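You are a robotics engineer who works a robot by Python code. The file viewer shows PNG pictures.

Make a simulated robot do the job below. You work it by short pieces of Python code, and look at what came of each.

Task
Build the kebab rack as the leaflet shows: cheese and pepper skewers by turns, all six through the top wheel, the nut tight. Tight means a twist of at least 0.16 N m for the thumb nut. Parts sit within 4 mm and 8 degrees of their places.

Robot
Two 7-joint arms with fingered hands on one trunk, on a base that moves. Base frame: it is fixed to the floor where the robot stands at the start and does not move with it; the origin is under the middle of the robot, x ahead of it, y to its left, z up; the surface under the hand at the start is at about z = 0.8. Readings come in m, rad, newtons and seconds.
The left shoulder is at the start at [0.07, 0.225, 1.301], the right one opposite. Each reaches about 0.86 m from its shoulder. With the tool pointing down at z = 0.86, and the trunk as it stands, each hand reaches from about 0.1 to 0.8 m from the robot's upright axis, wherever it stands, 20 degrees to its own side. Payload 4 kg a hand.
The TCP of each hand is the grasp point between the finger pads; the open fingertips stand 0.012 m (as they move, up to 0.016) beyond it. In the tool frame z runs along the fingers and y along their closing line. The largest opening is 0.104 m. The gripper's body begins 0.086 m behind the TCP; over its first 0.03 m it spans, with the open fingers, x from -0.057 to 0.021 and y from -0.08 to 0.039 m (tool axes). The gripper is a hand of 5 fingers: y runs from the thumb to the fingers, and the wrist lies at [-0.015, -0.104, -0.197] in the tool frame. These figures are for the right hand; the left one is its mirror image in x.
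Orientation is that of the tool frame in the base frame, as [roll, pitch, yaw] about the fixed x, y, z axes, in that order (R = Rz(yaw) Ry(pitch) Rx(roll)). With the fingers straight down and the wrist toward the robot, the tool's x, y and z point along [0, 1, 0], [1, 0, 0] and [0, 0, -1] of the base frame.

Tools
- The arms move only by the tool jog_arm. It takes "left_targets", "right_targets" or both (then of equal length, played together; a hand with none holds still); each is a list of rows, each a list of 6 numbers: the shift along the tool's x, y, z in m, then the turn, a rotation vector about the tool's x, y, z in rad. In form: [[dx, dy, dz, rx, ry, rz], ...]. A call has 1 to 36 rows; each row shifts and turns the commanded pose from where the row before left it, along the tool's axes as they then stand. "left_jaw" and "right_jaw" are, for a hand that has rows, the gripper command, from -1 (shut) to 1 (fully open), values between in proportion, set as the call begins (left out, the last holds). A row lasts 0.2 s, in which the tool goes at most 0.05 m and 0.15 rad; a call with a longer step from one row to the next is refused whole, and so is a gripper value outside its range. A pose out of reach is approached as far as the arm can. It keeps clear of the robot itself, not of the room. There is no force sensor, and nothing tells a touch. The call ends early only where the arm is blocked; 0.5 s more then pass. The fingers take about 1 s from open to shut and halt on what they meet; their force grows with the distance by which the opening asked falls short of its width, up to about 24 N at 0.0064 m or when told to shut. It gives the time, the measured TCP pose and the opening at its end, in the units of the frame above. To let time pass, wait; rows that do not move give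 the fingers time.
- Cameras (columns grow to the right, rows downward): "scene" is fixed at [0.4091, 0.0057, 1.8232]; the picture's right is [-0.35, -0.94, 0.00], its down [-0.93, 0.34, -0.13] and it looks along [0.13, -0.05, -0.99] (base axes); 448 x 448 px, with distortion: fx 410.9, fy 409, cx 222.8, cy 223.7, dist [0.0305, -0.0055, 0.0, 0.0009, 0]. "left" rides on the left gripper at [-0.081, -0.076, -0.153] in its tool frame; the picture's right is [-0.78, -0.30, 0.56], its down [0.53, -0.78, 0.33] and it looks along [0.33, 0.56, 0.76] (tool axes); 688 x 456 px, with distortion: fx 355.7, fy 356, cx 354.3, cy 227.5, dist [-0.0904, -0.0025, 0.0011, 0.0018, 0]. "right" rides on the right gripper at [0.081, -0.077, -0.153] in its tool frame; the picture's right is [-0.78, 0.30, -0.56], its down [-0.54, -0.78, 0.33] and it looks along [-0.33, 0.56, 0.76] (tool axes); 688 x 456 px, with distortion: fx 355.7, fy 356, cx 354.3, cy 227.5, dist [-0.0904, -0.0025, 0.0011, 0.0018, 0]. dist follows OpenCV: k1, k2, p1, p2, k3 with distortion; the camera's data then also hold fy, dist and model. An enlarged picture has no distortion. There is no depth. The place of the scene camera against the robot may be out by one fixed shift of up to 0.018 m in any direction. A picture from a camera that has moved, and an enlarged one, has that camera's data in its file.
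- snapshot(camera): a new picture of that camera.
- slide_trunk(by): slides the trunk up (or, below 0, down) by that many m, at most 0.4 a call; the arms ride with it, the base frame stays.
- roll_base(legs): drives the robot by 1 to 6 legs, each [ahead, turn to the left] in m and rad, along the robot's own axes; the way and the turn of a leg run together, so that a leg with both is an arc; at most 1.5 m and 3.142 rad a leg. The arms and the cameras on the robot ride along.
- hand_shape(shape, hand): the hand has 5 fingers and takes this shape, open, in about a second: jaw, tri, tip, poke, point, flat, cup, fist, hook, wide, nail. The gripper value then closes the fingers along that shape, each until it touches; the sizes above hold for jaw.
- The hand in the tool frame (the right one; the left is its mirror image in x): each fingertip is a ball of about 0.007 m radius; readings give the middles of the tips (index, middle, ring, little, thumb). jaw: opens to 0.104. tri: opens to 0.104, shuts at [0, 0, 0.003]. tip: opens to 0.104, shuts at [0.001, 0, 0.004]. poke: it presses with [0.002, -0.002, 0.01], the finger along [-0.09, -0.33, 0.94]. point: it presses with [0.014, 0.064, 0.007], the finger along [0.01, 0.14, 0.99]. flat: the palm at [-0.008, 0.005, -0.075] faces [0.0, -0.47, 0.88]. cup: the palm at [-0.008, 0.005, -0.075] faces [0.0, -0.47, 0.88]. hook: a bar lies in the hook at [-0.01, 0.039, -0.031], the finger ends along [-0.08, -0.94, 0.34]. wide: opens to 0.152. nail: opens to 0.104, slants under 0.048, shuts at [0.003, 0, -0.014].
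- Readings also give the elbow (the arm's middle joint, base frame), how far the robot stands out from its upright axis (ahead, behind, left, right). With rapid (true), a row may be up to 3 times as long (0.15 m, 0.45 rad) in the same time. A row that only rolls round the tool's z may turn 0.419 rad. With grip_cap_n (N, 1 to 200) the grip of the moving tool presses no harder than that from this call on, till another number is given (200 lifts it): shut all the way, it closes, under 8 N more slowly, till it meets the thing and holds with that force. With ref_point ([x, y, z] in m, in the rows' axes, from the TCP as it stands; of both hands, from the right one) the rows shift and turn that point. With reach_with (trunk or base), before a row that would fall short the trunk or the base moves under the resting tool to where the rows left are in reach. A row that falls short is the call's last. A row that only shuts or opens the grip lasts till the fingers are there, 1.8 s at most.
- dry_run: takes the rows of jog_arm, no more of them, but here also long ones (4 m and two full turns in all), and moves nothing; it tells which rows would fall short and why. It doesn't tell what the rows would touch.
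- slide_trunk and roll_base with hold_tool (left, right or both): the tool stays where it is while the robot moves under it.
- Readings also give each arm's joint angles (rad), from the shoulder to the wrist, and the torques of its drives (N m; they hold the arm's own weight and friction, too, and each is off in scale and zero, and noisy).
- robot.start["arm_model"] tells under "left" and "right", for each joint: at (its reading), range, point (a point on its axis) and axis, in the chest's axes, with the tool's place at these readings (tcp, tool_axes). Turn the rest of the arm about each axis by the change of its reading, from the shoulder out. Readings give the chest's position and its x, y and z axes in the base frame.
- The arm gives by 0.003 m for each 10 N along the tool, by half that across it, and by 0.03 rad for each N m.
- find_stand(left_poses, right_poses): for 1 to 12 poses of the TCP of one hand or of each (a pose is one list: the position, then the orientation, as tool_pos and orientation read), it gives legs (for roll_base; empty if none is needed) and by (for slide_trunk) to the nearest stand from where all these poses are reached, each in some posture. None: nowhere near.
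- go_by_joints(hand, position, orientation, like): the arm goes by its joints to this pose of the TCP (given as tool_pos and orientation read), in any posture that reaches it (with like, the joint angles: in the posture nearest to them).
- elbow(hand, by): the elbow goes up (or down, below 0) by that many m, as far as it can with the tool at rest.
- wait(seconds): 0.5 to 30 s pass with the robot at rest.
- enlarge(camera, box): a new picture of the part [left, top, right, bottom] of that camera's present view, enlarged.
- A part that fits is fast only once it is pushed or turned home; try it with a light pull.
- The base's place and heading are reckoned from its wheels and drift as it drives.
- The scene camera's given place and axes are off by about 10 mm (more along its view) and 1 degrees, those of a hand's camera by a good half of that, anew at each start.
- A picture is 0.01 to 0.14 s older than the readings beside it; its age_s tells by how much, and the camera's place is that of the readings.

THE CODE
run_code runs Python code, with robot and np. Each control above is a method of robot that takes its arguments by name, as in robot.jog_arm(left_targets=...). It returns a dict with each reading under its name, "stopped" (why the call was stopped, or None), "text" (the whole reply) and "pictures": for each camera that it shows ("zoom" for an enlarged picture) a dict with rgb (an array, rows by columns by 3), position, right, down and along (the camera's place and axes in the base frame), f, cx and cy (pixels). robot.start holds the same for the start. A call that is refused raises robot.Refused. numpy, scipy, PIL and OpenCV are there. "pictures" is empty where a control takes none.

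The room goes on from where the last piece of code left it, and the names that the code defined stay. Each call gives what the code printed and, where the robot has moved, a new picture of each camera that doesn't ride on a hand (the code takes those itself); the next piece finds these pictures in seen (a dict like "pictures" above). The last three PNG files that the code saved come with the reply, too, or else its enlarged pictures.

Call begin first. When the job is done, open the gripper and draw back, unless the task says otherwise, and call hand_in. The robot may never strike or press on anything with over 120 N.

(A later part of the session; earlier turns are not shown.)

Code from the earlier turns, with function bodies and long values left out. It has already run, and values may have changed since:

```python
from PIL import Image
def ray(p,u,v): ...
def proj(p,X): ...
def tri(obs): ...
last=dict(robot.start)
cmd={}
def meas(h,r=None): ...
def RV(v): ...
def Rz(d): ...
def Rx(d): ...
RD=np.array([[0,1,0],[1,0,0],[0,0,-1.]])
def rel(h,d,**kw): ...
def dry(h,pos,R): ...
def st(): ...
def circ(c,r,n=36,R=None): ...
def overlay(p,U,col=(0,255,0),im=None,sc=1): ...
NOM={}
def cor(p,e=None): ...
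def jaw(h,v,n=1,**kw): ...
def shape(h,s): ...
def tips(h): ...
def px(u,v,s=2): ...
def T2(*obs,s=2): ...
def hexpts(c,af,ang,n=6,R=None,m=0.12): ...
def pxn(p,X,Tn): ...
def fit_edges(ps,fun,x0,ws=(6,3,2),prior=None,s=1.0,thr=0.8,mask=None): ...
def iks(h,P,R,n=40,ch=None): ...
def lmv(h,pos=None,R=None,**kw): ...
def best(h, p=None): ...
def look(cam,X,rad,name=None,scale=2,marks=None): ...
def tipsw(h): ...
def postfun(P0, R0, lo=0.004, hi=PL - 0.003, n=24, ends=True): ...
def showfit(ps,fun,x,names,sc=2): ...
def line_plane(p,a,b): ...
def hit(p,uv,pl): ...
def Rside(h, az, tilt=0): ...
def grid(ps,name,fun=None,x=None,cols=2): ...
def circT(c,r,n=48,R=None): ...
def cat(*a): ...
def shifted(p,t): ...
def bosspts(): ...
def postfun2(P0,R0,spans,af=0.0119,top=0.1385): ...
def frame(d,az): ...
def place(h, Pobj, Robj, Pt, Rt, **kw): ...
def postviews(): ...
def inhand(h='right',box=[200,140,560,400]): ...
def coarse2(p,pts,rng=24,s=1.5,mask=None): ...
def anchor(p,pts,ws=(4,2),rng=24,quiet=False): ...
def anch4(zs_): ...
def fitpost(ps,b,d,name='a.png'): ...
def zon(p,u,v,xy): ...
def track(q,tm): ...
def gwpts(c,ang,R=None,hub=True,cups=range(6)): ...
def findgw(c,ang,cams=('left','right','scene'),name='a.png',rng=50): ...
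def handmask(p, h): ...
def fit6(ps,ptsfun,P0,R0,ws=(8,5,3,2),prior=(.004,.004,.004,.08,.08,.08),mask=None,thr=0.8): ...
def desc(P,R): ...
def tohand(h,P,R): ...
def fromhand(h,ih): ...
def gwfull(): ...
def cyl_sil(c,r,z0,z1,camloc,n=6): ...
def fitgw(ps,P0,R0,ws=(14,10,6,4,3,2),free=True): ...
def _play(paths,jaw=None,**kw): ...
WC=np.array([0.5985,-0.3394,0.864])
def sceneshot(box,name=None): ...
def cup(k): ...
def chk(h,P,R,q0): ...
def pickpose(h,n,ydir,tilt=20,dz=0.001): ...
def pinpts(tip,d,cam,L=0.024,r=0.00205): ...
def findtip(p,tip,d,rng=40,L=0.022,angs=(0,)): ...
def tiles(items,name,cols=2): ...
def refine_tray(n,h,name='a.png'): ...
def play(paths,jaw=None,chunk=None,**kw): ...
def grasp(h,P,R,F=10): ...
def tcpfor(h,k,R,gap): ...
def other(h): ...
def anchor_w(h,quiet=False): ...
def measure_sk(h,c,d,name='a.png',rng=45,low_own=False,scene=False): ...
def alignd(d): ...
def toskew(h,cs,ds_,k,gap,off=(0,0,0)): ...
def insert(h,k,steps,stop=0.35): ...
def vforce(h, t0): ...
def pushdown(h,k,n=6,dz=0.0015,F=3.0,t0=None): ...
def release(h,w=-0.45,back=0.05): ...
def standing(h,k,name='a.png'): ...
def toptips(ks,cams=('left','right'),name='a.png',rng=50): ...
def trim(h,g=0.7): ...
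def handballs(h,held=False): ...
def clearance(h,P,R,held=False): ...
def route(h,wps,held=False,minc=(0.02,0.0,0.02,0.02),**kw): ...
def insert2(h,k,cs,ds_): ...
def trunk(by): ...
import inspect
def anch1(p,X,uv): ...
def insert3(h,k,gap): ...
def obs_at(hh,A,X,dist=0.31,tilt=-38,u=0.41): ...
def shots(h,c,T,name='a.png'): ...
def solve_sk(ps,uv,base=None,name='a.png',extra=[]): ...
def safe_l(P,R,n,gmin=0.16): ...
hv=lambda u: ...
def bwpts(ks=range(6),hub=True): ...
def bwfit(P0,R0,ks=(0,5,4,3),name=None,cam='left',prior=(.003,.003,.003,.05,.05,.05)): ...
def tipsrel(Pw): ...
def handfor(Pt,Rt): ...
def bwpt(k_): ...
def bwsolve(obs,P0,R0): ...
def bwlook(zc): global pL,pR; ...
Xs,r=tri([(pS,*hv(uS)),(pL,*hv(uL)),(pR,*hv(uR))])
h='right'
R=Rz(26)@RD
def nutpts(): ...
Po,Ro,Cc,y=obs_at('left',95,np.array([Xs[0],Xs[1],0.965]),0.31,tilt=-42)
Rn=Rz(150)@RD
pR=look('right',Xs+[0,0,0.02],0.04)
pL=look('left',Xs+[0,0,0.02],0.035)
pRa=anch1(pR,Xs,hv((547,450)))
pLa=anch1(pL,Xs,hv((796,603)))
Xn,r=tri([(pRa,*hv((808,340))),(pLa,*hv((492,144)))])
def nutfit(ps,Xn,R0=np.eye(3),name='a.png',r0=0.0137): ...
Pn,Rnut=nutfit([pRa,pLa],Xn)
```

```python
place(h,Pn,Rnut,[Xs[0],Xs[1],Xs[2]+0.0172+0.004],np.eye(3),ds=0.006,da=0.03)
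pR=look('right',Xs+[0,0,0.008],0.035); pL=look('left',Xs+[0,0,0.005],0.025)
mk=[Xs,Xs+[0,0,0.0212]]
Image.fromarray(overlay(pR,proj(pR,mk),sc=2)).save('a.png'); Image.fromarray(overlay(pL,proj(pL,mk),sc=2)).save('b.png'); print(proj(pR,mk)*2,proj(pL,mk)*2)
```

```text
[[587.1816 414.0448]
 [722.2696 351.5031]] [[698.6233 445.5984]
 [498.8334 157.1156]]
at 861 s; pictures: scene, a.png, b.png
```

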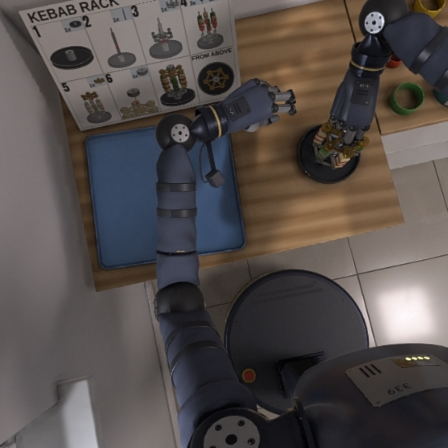

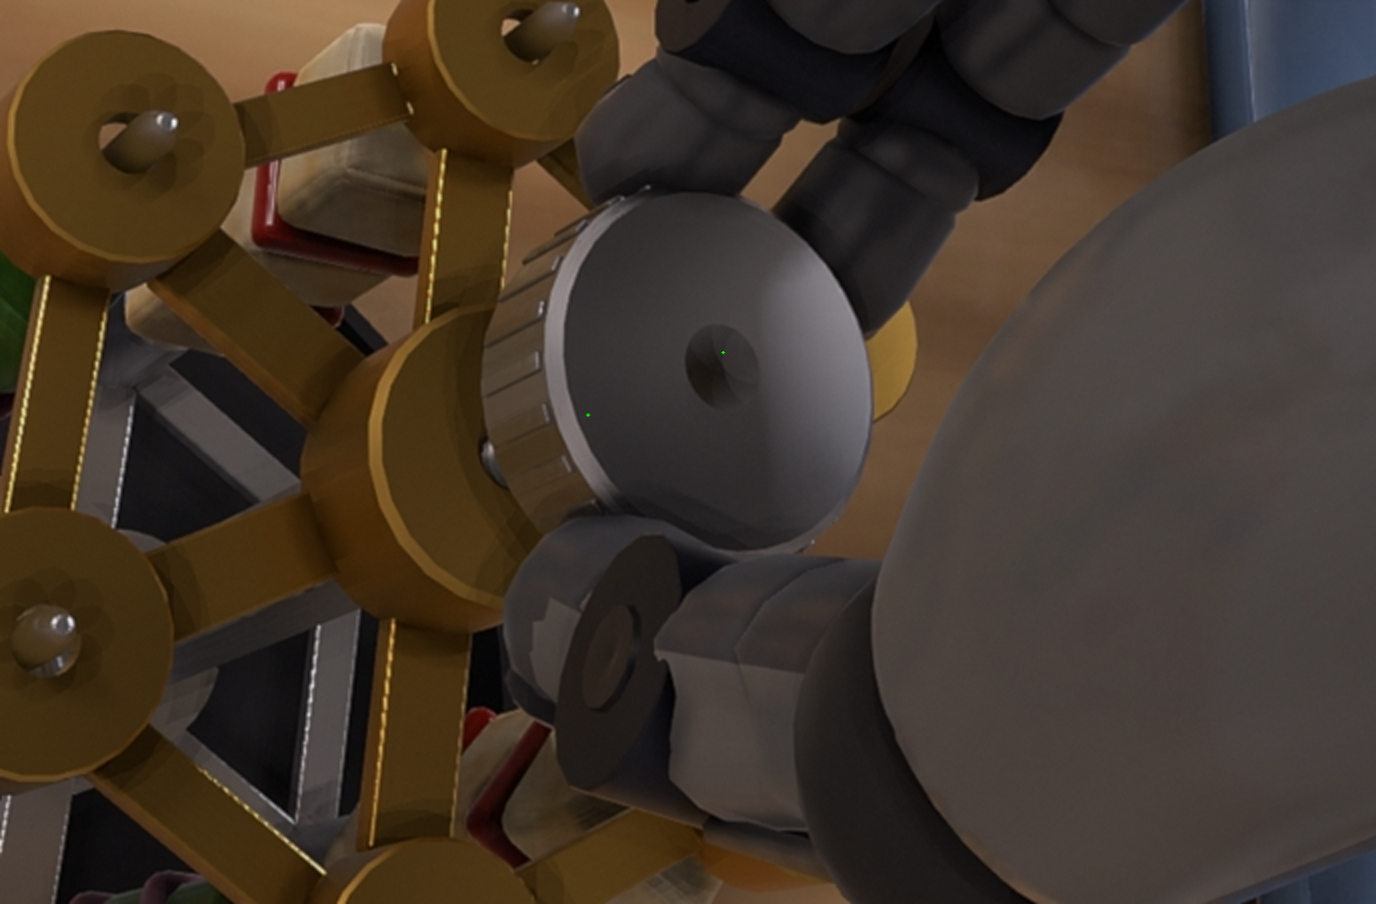

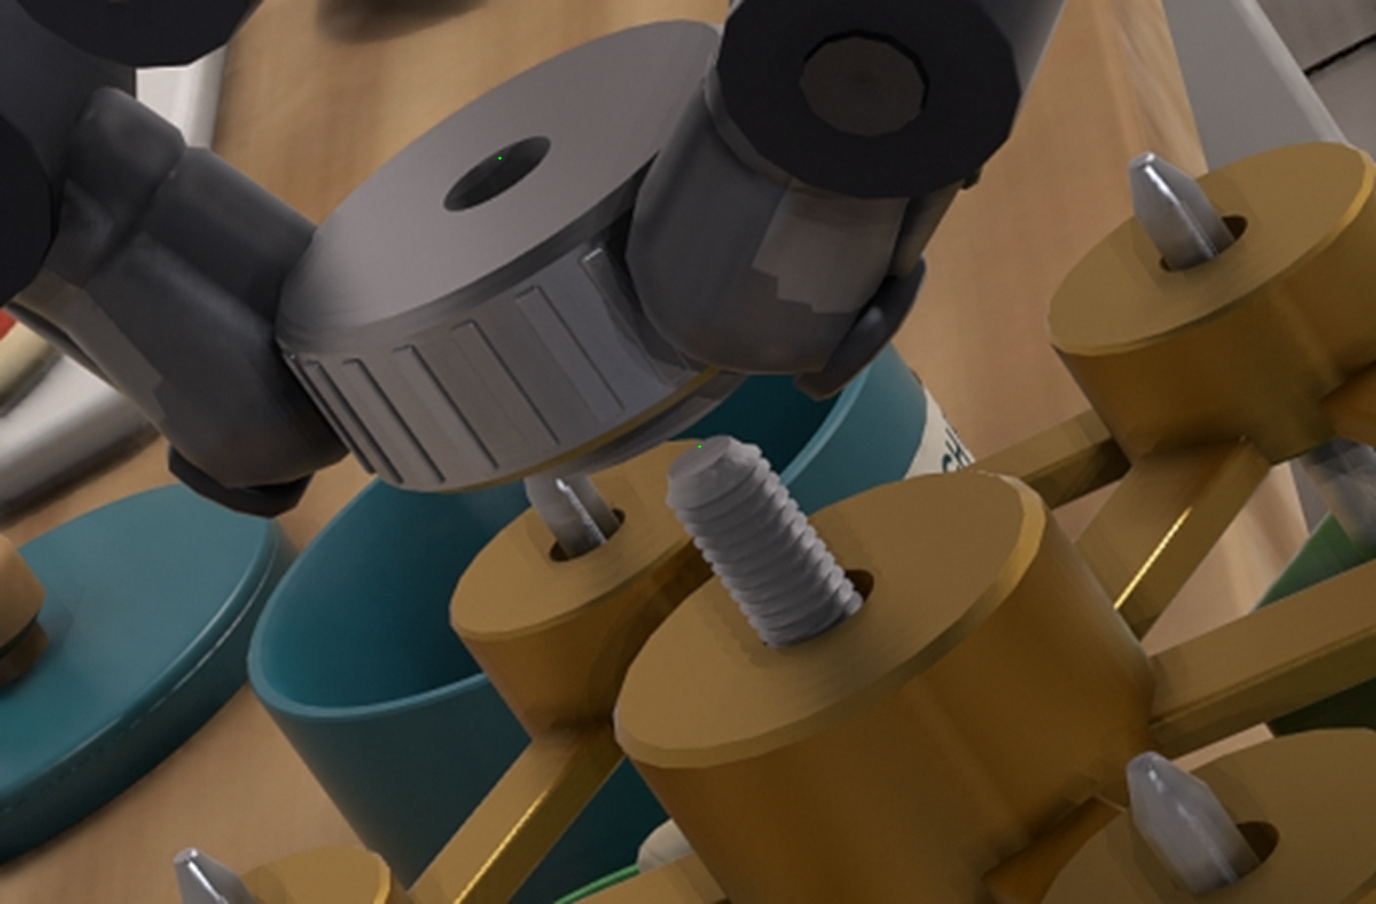

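```python
t0=last['right_joint torques']; tot=0; z00=cmd[h][0][2]
for dz in (0.003,)+(0.0015,)*10:
    rel(h,[0,0,-dz],ds=0.0015); tot+=dz; f=vforce(h,t0); print(round(tot*1000,1),f.round(1),last['right_width'],meas(h)[0])
    if f[2]>3.2: break
pR=look('right',Xs+[0,0,0.004],0.035,'a.png'); pL=look('left',Xs+[0,0,0.0],0.025,'b.png')
```

```text
3.0 [0.3 0.  0. ] 0.0192 [ 0.5997 -0.34    0.9932]
4.5 [ 0.3  0.1 -0.1] 0.0192 [ 0.5996 -0.339   0.9915]
6.0 [ 0.7 -0.3  0.5] 0.0192 [ 0.5991 -0.3398  0.9896]
7.5 [0.5 0.3 0.1] 0.0192 [ 0.5983 -0.3402  0.9875]
9.0 [ 0.1  0.  -0.2] 0.0192 [ 0.5992 -0.3408  0.987 ]
10.5 [0.4 0.1 0.2] 0.0192 [ 0.5995 -0.3409  0.9847]
12.0 [-0.1  0.3  0.2] 0.0192 [ 0.601  -0.34    0.9841]
13.5 [0.3 0.2 0.8] 0.0192 [ 0.5984 -0.3406  0.9839]
15.0 [0.3 0.5 3. ] 0.0193 [ 0.5987 -0.3405  0.9836]
16.5 [0.2 0.2 6.6] 0.0196 [ 0.6    -0.3396  0.9821]
at 866 s; pictures: scene, a.png, b.png
```

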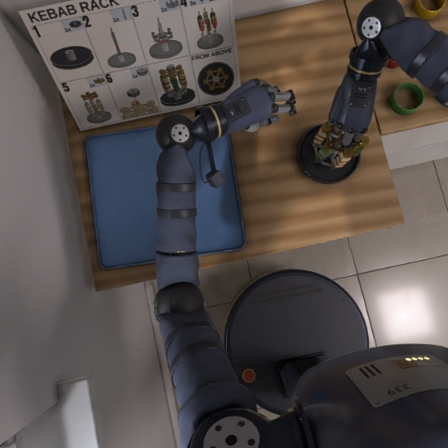

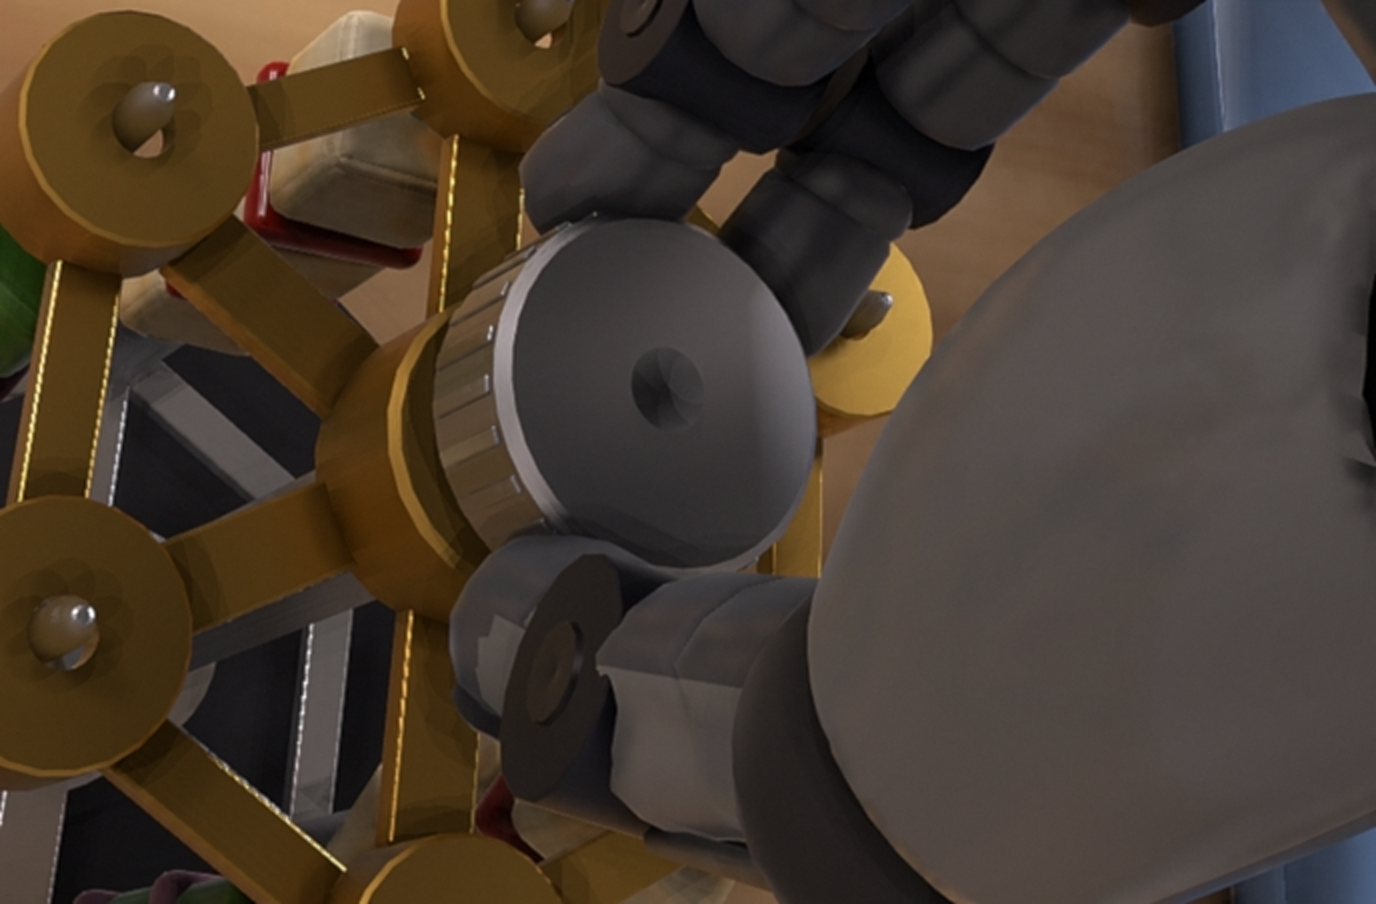

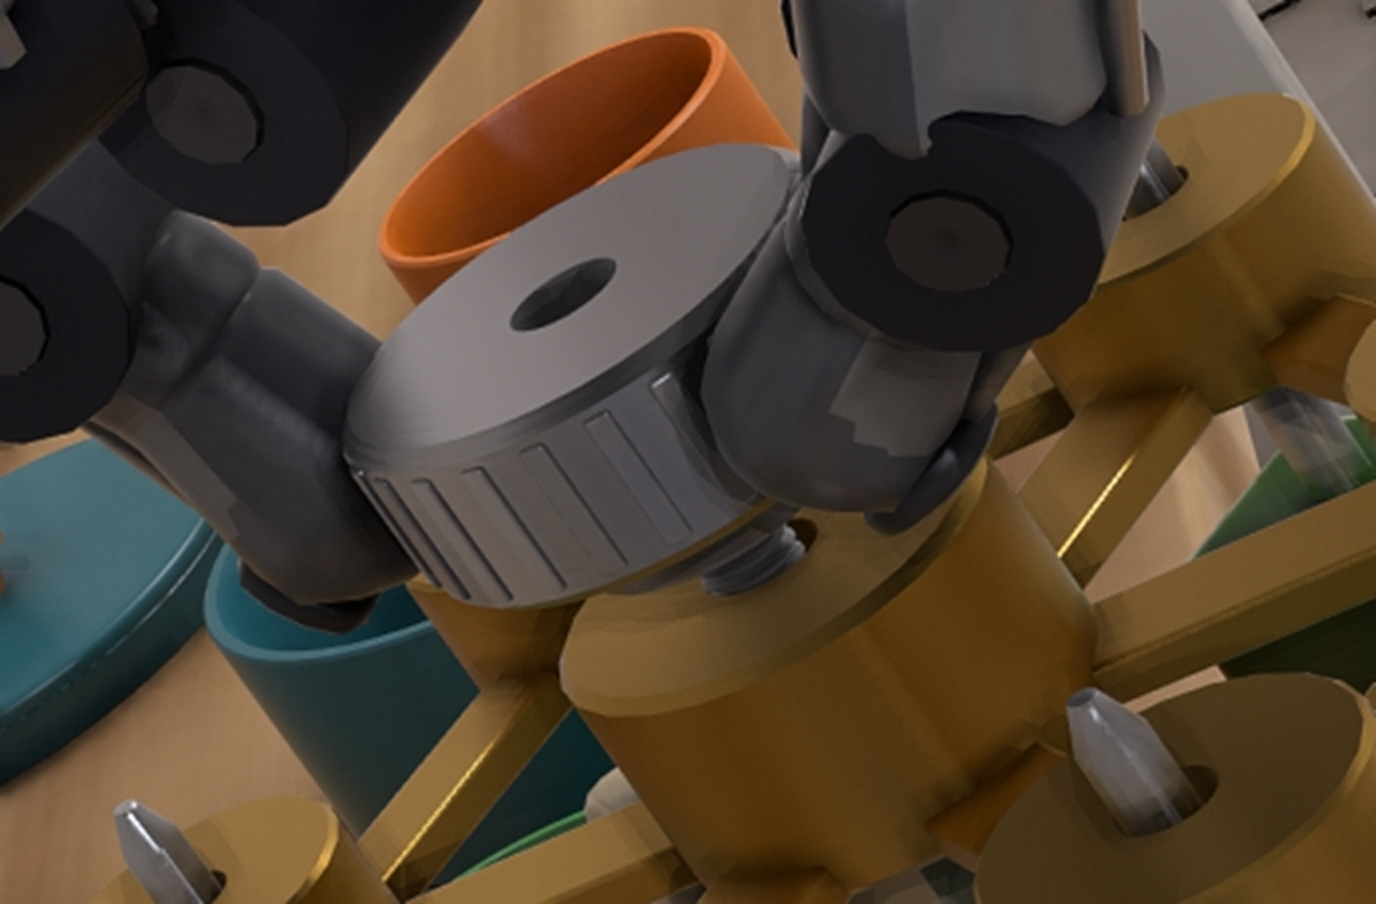

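```python
AX=Xs.copy()
def turn(h,deg,dz=0,step=6,ax=None):
    ax=AX if ax is None else ax; P,Rr=cmd[h]; n=max(1,int(np.ceil(abs(deg)/step))); path=[]
    for i in range(1,n+1):
        Q=Rz(deg*i/n); c_=np.array([ax[0],ax[1],P[2]]); path.append((c_+Q@(P-c_)+[0,0,dz*i/n],Q@Rr))
    return play({h:path})
def yawof(h): R_=cmd[h][1]; return np.degrees(np.arctan2(R_[1,1],R_[0,1]))
def side(): return look('left',Xs+[0,0,0.0],0.025)
rel(h,[0,0,0.001]); ims=[side()]
for i in range(6):
    ok=turn(h,-30,-0.00012); P_,R_=meas(h); print(ok,round(yawof(h)),((P_-cmd[h][0])*1000).round(1),last['right_width'],last['right_joint torques'],last['right_elbow']); ims.append(side())
    if not ok: break
grid([ims[0],ims[2],ims[4],ims[-1]],'a.png')
```

```text
True 120 [ 0.2 -0.4  2.6] 0.0196 [15.22, 1.28, 5.43, 1.72, 0.29, 0.19, 0.06] [0.3881, -0.5484, 1.1983]
True 90 [ 0.4 -0.1  2.9] 0.0193 [14.31, 2.03, 6.43, 2.3, 0.21, 0.22, 0.0] [0.3453, -0.5977, 1.191]
True 60 [0.2 0.4 1.6] 0.0193 [12.53, 2.27, 6.24, 2.13, -0.03, 0.38, 0.03] [0.3117, -0.6297, 1.1982]
True 30 [0.7 0.2 1.7] 0.0193 [11.33, 3.29, 6.51, 2.24, -0.29, 0.21, 0.0] [0.2974, -0.6413, 1.1937]
True 0 [-0.  -0.5  2.5] 0.0193 [11.7, 2.52, 5.53, 2.34, -0.31, -0.13, -0.05] [0.3056, -0.618, 1.1628]
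True -30 [-0.3 -2.1  1.9] 0.0193 [11.38, 1.45, 5.63, 2.29, -0.53, -0.17, 0.02] [0.3337, -0.5725, 1.1397]
at 875 s; pictures: scene, a.png
```

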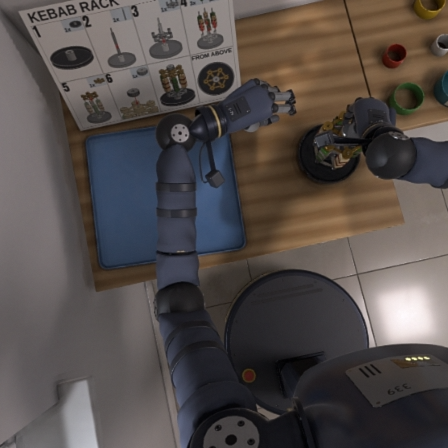

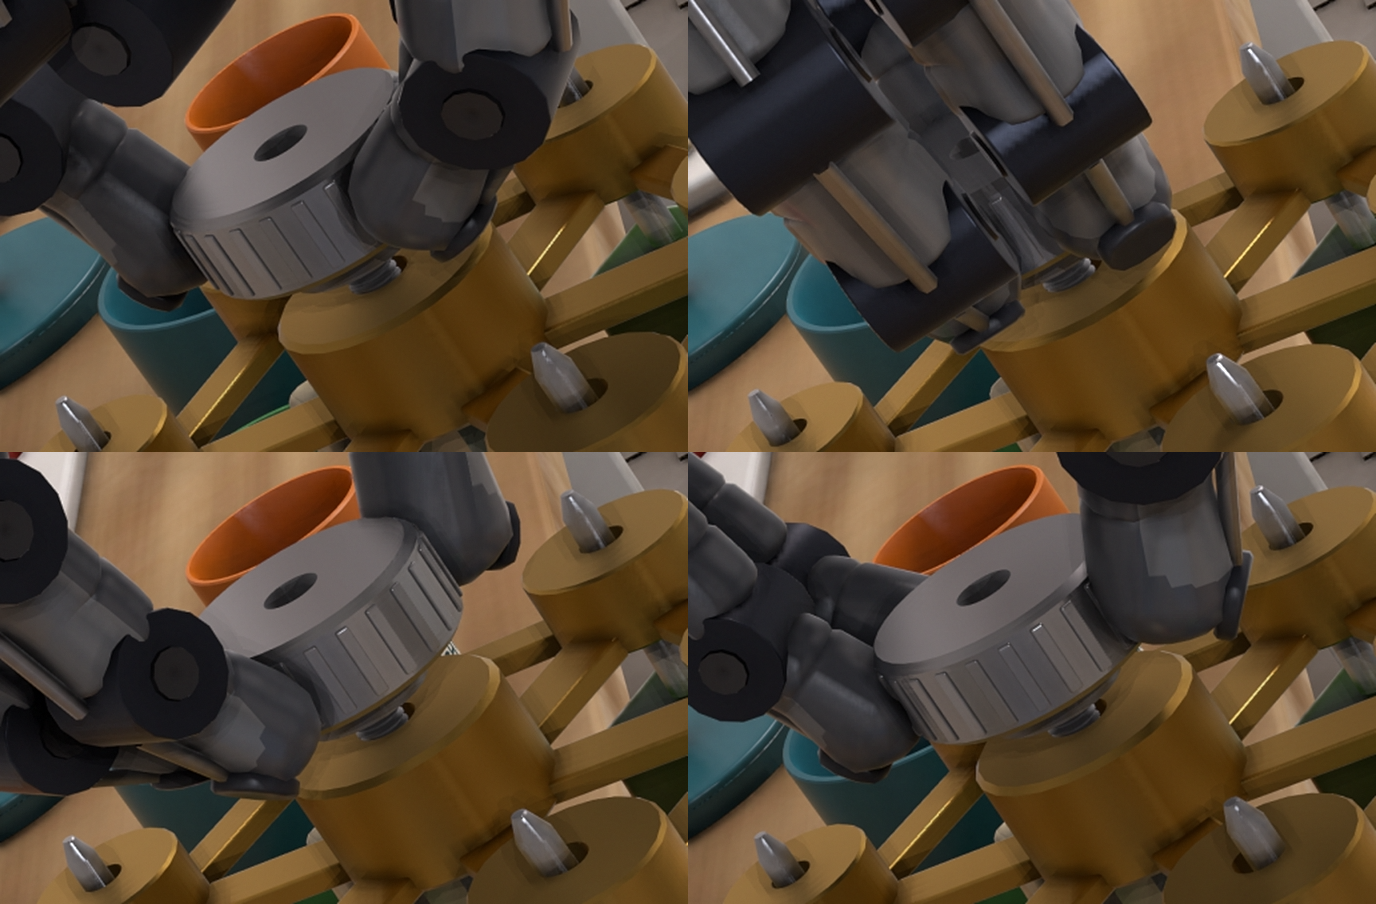

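```python
def nutz(name=None):
    # nut top and hub top from the left camera, on the stud's axis
    p=look('left',Xs+[0,0,-0.002],0.025)
    def fit1(X0,r,hole):
        pts=cat(circT(X0,r,60),circT(X0,0.0033,20)) if hole else circT(X0,r,60)
        if not hole:
            keep=((pts[0]-X0)[:,:2]@(p['position']-X0)[:2])>-0.001; pts=(pts[0][keep],pts[1][keep])
        t=anchor(p,pts,ws=(4,2),rng=40,quiet=True); q=shifted(p,t); o_,r_=ray(p,*proj(q,X0)[0]); s_=((Xs-o_)[:2]@r_[:2])/(r_[:2]@r_[:2]); return o_+r_*s_,proj(q,pts[0])
    a,Ua=fit1(Xs+[0,0,0.007],0.0140,True); b,Ub=fit1(Xs+[0,0,-0.0121],0.0127,False)
    im=overlay(p,np.vstack([Ua,Ub]))
    if name: Image.fromarray(im).save(name)
    return (a-b)*1000,(b-Xs)*1000,im
def letgo(up=0.0015):
    rel(h,[0,0,up]); jaw(h,-0.22,grip_cap_n=200)
letgo(); print(last['right_width']); d,b,im1=nutz(); print(d.round(2),b.round(2))
turn(h,180,0,step=8); d,b,im2=nutz(); print(d.round(2),b.round(2)); st()
pR=look('right',Xs+[0,0,0.004],0.035,'b.png')
Image.fromarray(np.hstack([im1,im2])).save('a.png')
```

```text
0.0405
[ 0.56  0.04 19.83] [ -0.91  -0.07 -12.87]
[-1.31 -0.11 12.51] [ 0.98  0.08 -5.56]
left [ 0.663  -0.2118  1.0288] err [-2.7739 -0.2342 -1.0226] [ 0.2427  0.1885 -0.3158] w 0.0209 
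   q [0.539, 0.223, -0.264, 1.367, 1.587, -1.227, -1.199] elb [0.3797, 0.1022, 1.0437]
right [ 0.5986 -0.3404  0.9814] err [-0.2263 -0.6465  0.2383] [ 0.0187  0.3044 -0.118 ] w 0.0405 
   q [1.278, 0.26, -1.414, 0.874, 1.85, -1.84, -2.101] elb [0.4204, -0.4969, 1.2174]
t 881.9 chest [0.0854, -0.1535, 1.3093] [0.0882, -0.1522, -0.152] [0.707, 0.27, 0.358, 0.363]
at 882 s; pictures: scene, b.png, a.png
```

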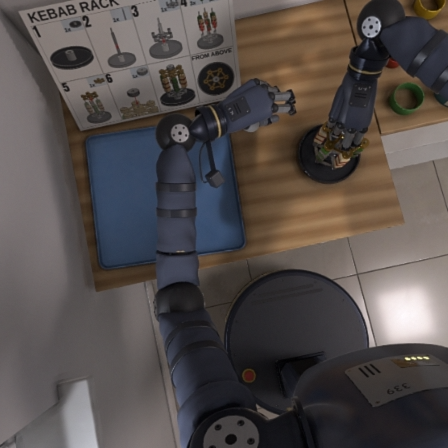

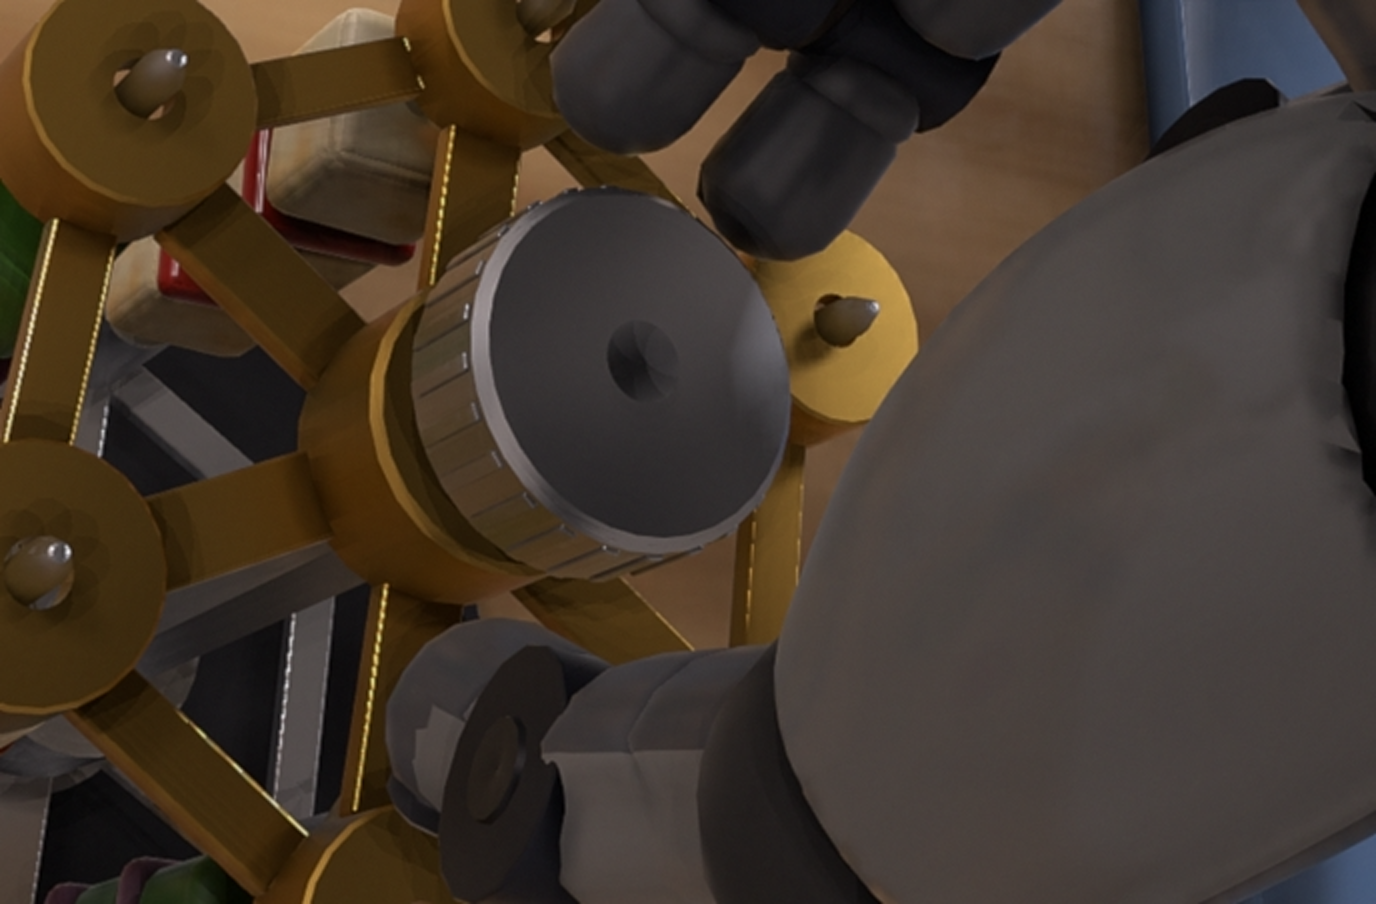

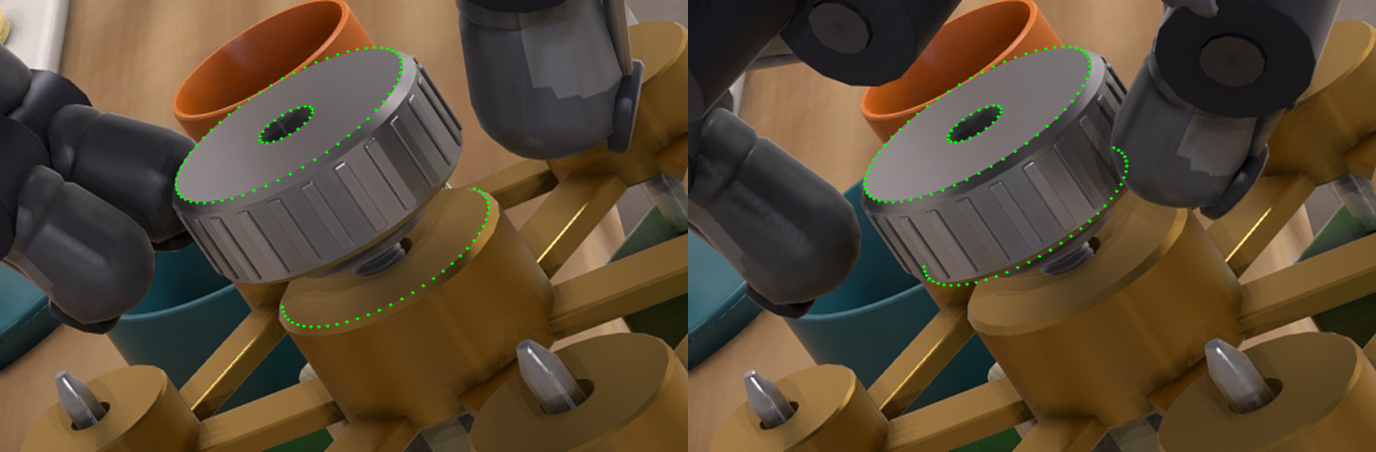

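```python
src=inspect.getsource(nutz).replace("rng=40","rng=(30 if hole else 12)").replace("Xs+[0,0,-0.0121]","Xs+[0,0,-0.0128]").replace("Xs+[0,0,0.007]","Xs+[0,0,0.0055]"); exec(src)
NZ=[]
def stroke(F=10,press=0.0012,deg=180,dz=-0.0005,log=True):
    jaw(h,-1,grip_cap_n=F); w0=last['right_width']; rel(h,[0,0,-press]); T_=[]
    for i in range(int(deg/60)):
        ok=turn(h,-60,dz*60/deg); T_.append(last['right_joint torques'][4:])
        if not ok: print('STOP',last.get('stopped')); break
    print('w',w0,last['right_width'],'wrist torques',T_,'err',((meas(h)[0]-cmd[h][0])*1000).round(1))
    letgo(press); d,b,im=nutz(); NZ.append(d[2]); print('nut over hub',d.round(2),'hub',b.round(2)); 
    turn(h,150-yawof(h),0,step=8); return im
ims=[stroke(),stroke()]
Image.fromarray(np.hstack(ims)).save('a.png')
```

```text
w 0.0237 0.0225 wrist torques [[0.31, 0.22, 0.04], [-0.18, 0.27, -0.01], [-0.65, -0.06, 0.01]] err [-1.6 -1.   1.5]
nut over hub [ 0.49  0.04 19.3 ] hub [ -1.17  -0.09 -12.96]
w 0.0208 0.022 wrist torques [[0.4, -0.02, 0.11], [-0.16, 0.31, 0.02], [-0.38, -0.18, 0.02]] err [-2.3  0.4  1.5]
nut over hub [-0.89 -0.06 19.24] hub [ -1.72  -0.13 -13.22]
at 917 s; pictures: scene, a.png
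```

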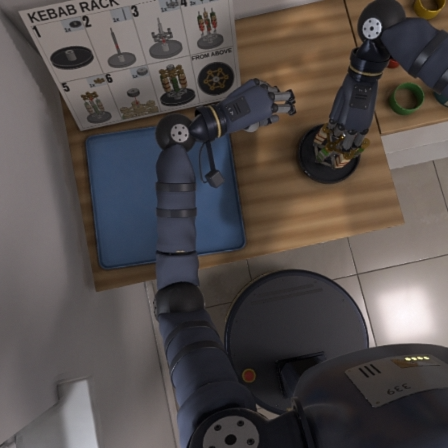

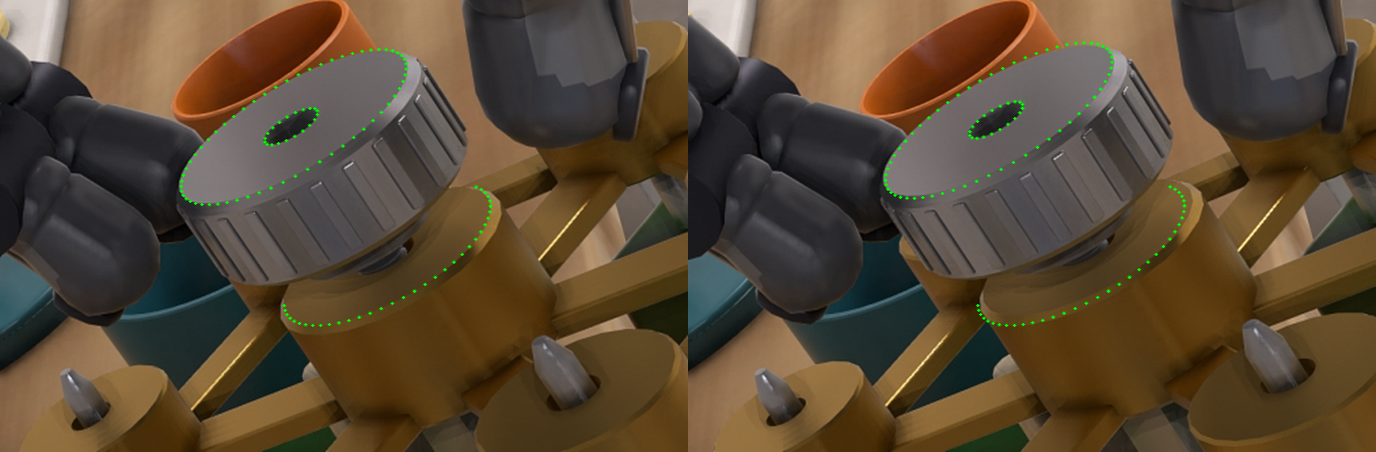

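```python
def nut_inhand(zt=-0.0022,name=None):
    z=robot.enlarge(camera='right',box=[290,215,410,325])['pictures']['zoom']; t_,Rm=NOM['right']
    z=dict(z,cam='right',position=t_,right=Rm[:,0],down=Rm[:,1],along=Rm[:,2]); p=cor(z)
    X0=np.array([0.001,0,zt]); pts=cat(circT(X0,0.0140,60),circT(X0,0.0033,20)); t=anchor(p,pts,rng=45,quiet=True); q=shifted(p,t)
    o_,r_=ray(p,*proj(q,X0)[0]); X=o_+r_*(zt-o_[2])/r_[2]
    return X[:2]*1000,overlay(p,proj(q,pts[0]))
a1,i1=nut_inhand(); print('free at 150',a1, cmd[h][1].T@(AX-cmd[h][0])*1000)
jaw(h,-1,grip_cap_n=10); rel(h,[0,0,-0.0012]); a2,i2=nut_inhand(); print('gripped',a2)
turn(h,-180,-0.0005); a3,i3=nut_inhand(); print('gripped end',a3)
letgo(0.0012); a4,i4=nut_inhand(); print('free at -30',a4); d,b,im=nutz(); print(d.round(2),b.round(2))
turn(h,150-yawof(h),0,step=8); a5,i5=nut_inhand(); print('free at 150',a5)
Image.fromarray(np.vstack([np.hstack([i1,i2]),np.hstack([i4,im])])).save('a.png')
```

```text
free at 150 [0.7888 1.297 ] [0.5986 0.7069 3.2408]
gripped [0.2227 0.126 ]
gripped end [0.6712 0.419 ]
free at -30 [2.7609 0.5975]
[-1.14 -0.08 18.81] [ -1.54  -0.12 -13.39]
free at 150 [0.7595 0.5188]
at 932 s; pictures: scene, a.png
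```

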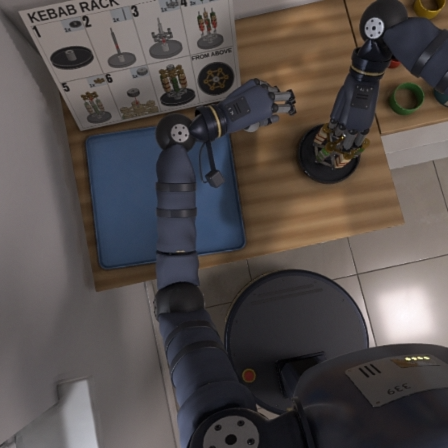

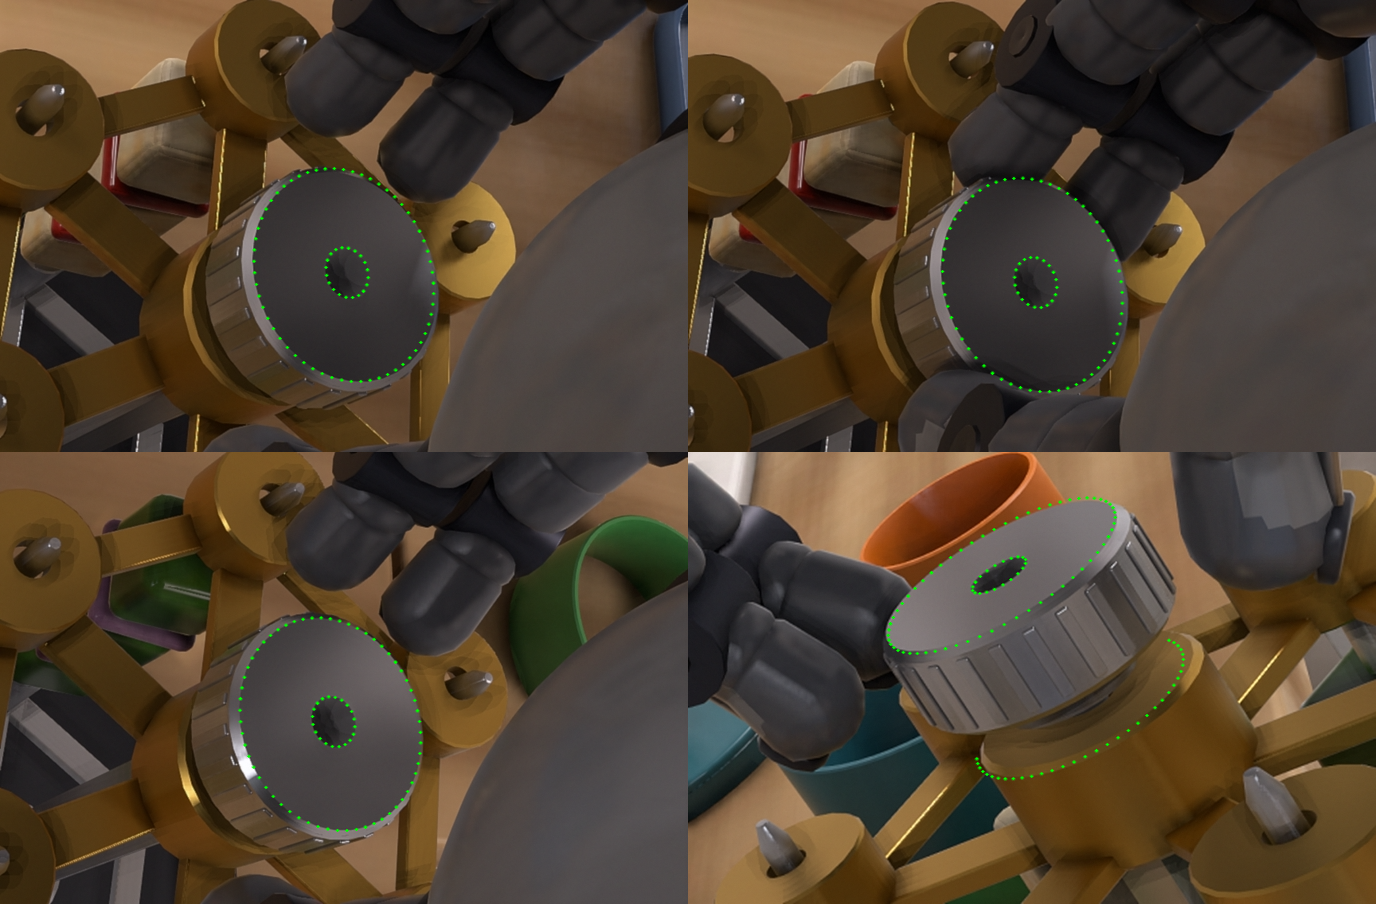

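```python
WY=[-12.2]
def wheelyaw(cam='left'):
    p=look(cam,Xs+[0,0,-0.017],0.055); X0,T0=cat(*[circT(bwpt(k_),0.0100,28) for k_ in range(6)],circT(bwpt('h'),0.0127,32)); bestv=None
    P0=np.array([Xs[0],Xs[1],Xs[2]-0.017])
    for yw in WY[-1]+np.array([-16,-12,-8,-4,0,4]):
        Rr=Rz(yw); sh,sc=coarse2(p,(X0@Rr.T+P0,T0@Rr.T),22)
        if bestv is None or sc>bestv[0]: bestv=(sc,yw)
    Rr=Rz(bestv[1]); p=shifted(p,anchor(p,(X0@Rr.T+P0,T0@Rr.T),rng=22,quiet=True))
    Pw,Rw,q,fun,x=fit6([p],(X0,T0),P0,Rr,ws=(6,3,2),prior=(.001,.001,.001,.003,.003,.06)); y=np.degrees(np.arctan2(Rw[1,0],Rw[0,0])); WY.append(y)
    return y,overlay(p,proj(p,fun(x,p)[0]))
def stroke2(F=10,press=0.0010):
    y0,_=wheelyaw(); jaw(h,-1,grip_cap_n=F); rel(h,[0,0,-press]); stop=False
    for i in range(4):
        turn(h,-45,-0.000125); y,im=wheelyaw(); print(round(yawof(h)),'wheel yaw',round(y,1),last['right_joint torques'][4:],last['right_width'])
        if y<y0-4: stop=True; break
    letgo(press); d,b,im2=nutz(); print('nut z',round((d+b)[2],2),'hub',b.round(2)); return stop,np.hstack([im,im2])
print(wheelyaw()[0]); ims=[]
for j in range(2):
    stop,im=stroke2(); ims.append(im); turn(h,150-yawof(h),0,step=8)
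    if stop: break
Image.fromarray(np.vstack(ims)).save('a.png')
```

```text
-15.046209429401175
105 wheel yaw -14.9 [0.35, -0.16, 0.11] 0.0217
60 wheel yaw -14.3 [0.19, 0.09, 0.07] 0.0217
15 wheel yaw -14.1 [-0.25, -0.29, -0.05] 0.0214
-30 wheel yaw -14.2 [-0.26, -0.69, -0.07] 0.0194
nut z 5.35 hub [  0.45   0.04 -11.04]
105 wheel yaw -17.9 [0.56, -0.11, -0.01] 0.0235
60 wheel yaw -13.9 [0.14, 0.2, 0.02] 0.0232
15 wheel yaw -13.7 [-0.27, -0.34, -0.07] 0.0224
-30 wheel yaw -16.3 [-0.17, -1.05, -0.1] 0.0216
nut z 3.49 hub [ -0.23  -0.02 -12.4 ]
at 967 s; pictures: scene, a.png
```

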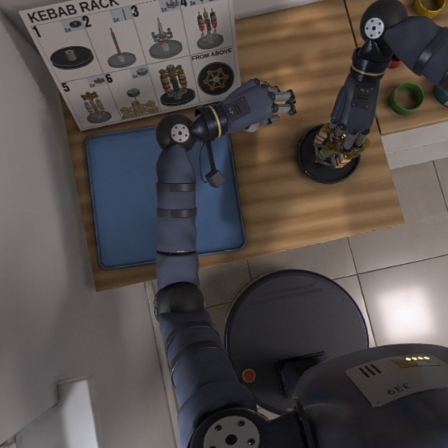

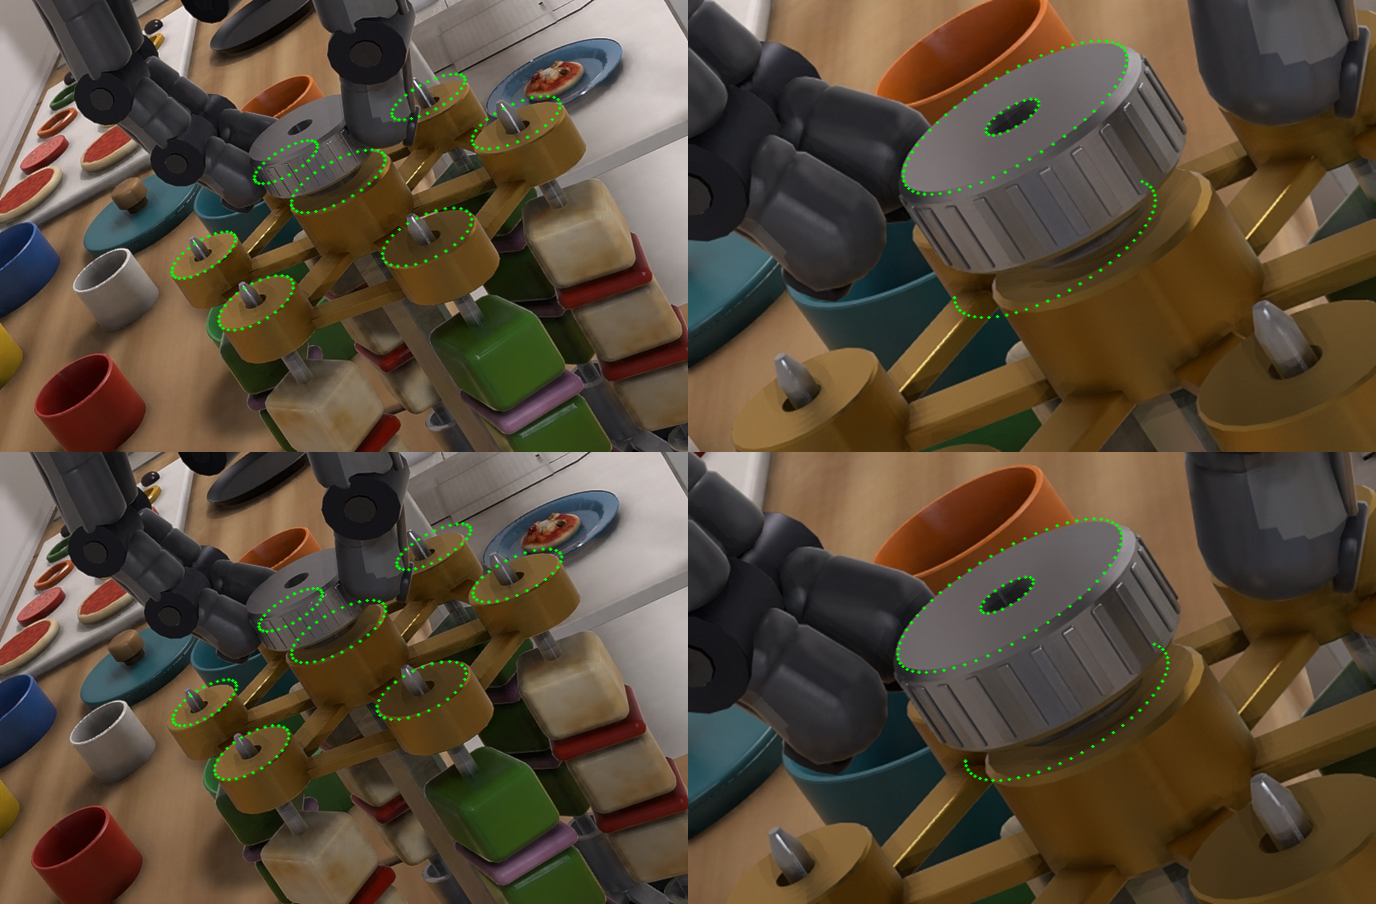

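```python
st(); a5,i5=nut_inhand(); print('free at 150',a5,(best(h)[0]-cmd[h][0])*1000)
pS=look('scene',WC+[0,0,0.0],0.10); ring=circ(np.array([WC[0],WC[1],0.82]),0.077,60)[0]
Image.fromarray(overlay(pS,proj(pS,ring),sc=2)).save('a.png')
pL=look('left',WC+[0,0,0.04],0.10); Image.fromarray(overlay(pL,proj(pL,np.vstack([ring,[cup(k_) for k_ in range(6)],[Xs]])),sc=2)).save('b.png')
pL2=look('left',Xs+[0,0,-0.008],0.016,'c.png')
```

```text
left [ 0.6641 -0.2117  1.0306] err [-1.6739 -0.1342  0.7774] [ 0.2426  0.1886 -0.2585] w 0.0209 
   q [0.539, 0.223, -0.264, 1.363, 1.587, -1.225, -1.203] elb [0.3784, 0.0982, 1.0408]
right [ 0.5956 -0.3426  0.9818] err [-3.2262 -2.8468  3.1383] [ 0.2266  0.3163 -0.7685] w 0.0396 
   q [1.339, 0.283, -1.571, 0.902, 1.99, -1.766, -2.11] elb [0.4203, -0.5048, 1.2366]
t 967.3 chest [0.086, -0.1525, 1.3124] [0.0882, -0.1522, -0.152] [0.704, 0.27, 0.358, 0.365]
free at 150 [ 0.1025 -0.4721] [-3.696  -2.5052  3.2762]
at 967 s; pictures: a.png, b.png, c.png
```

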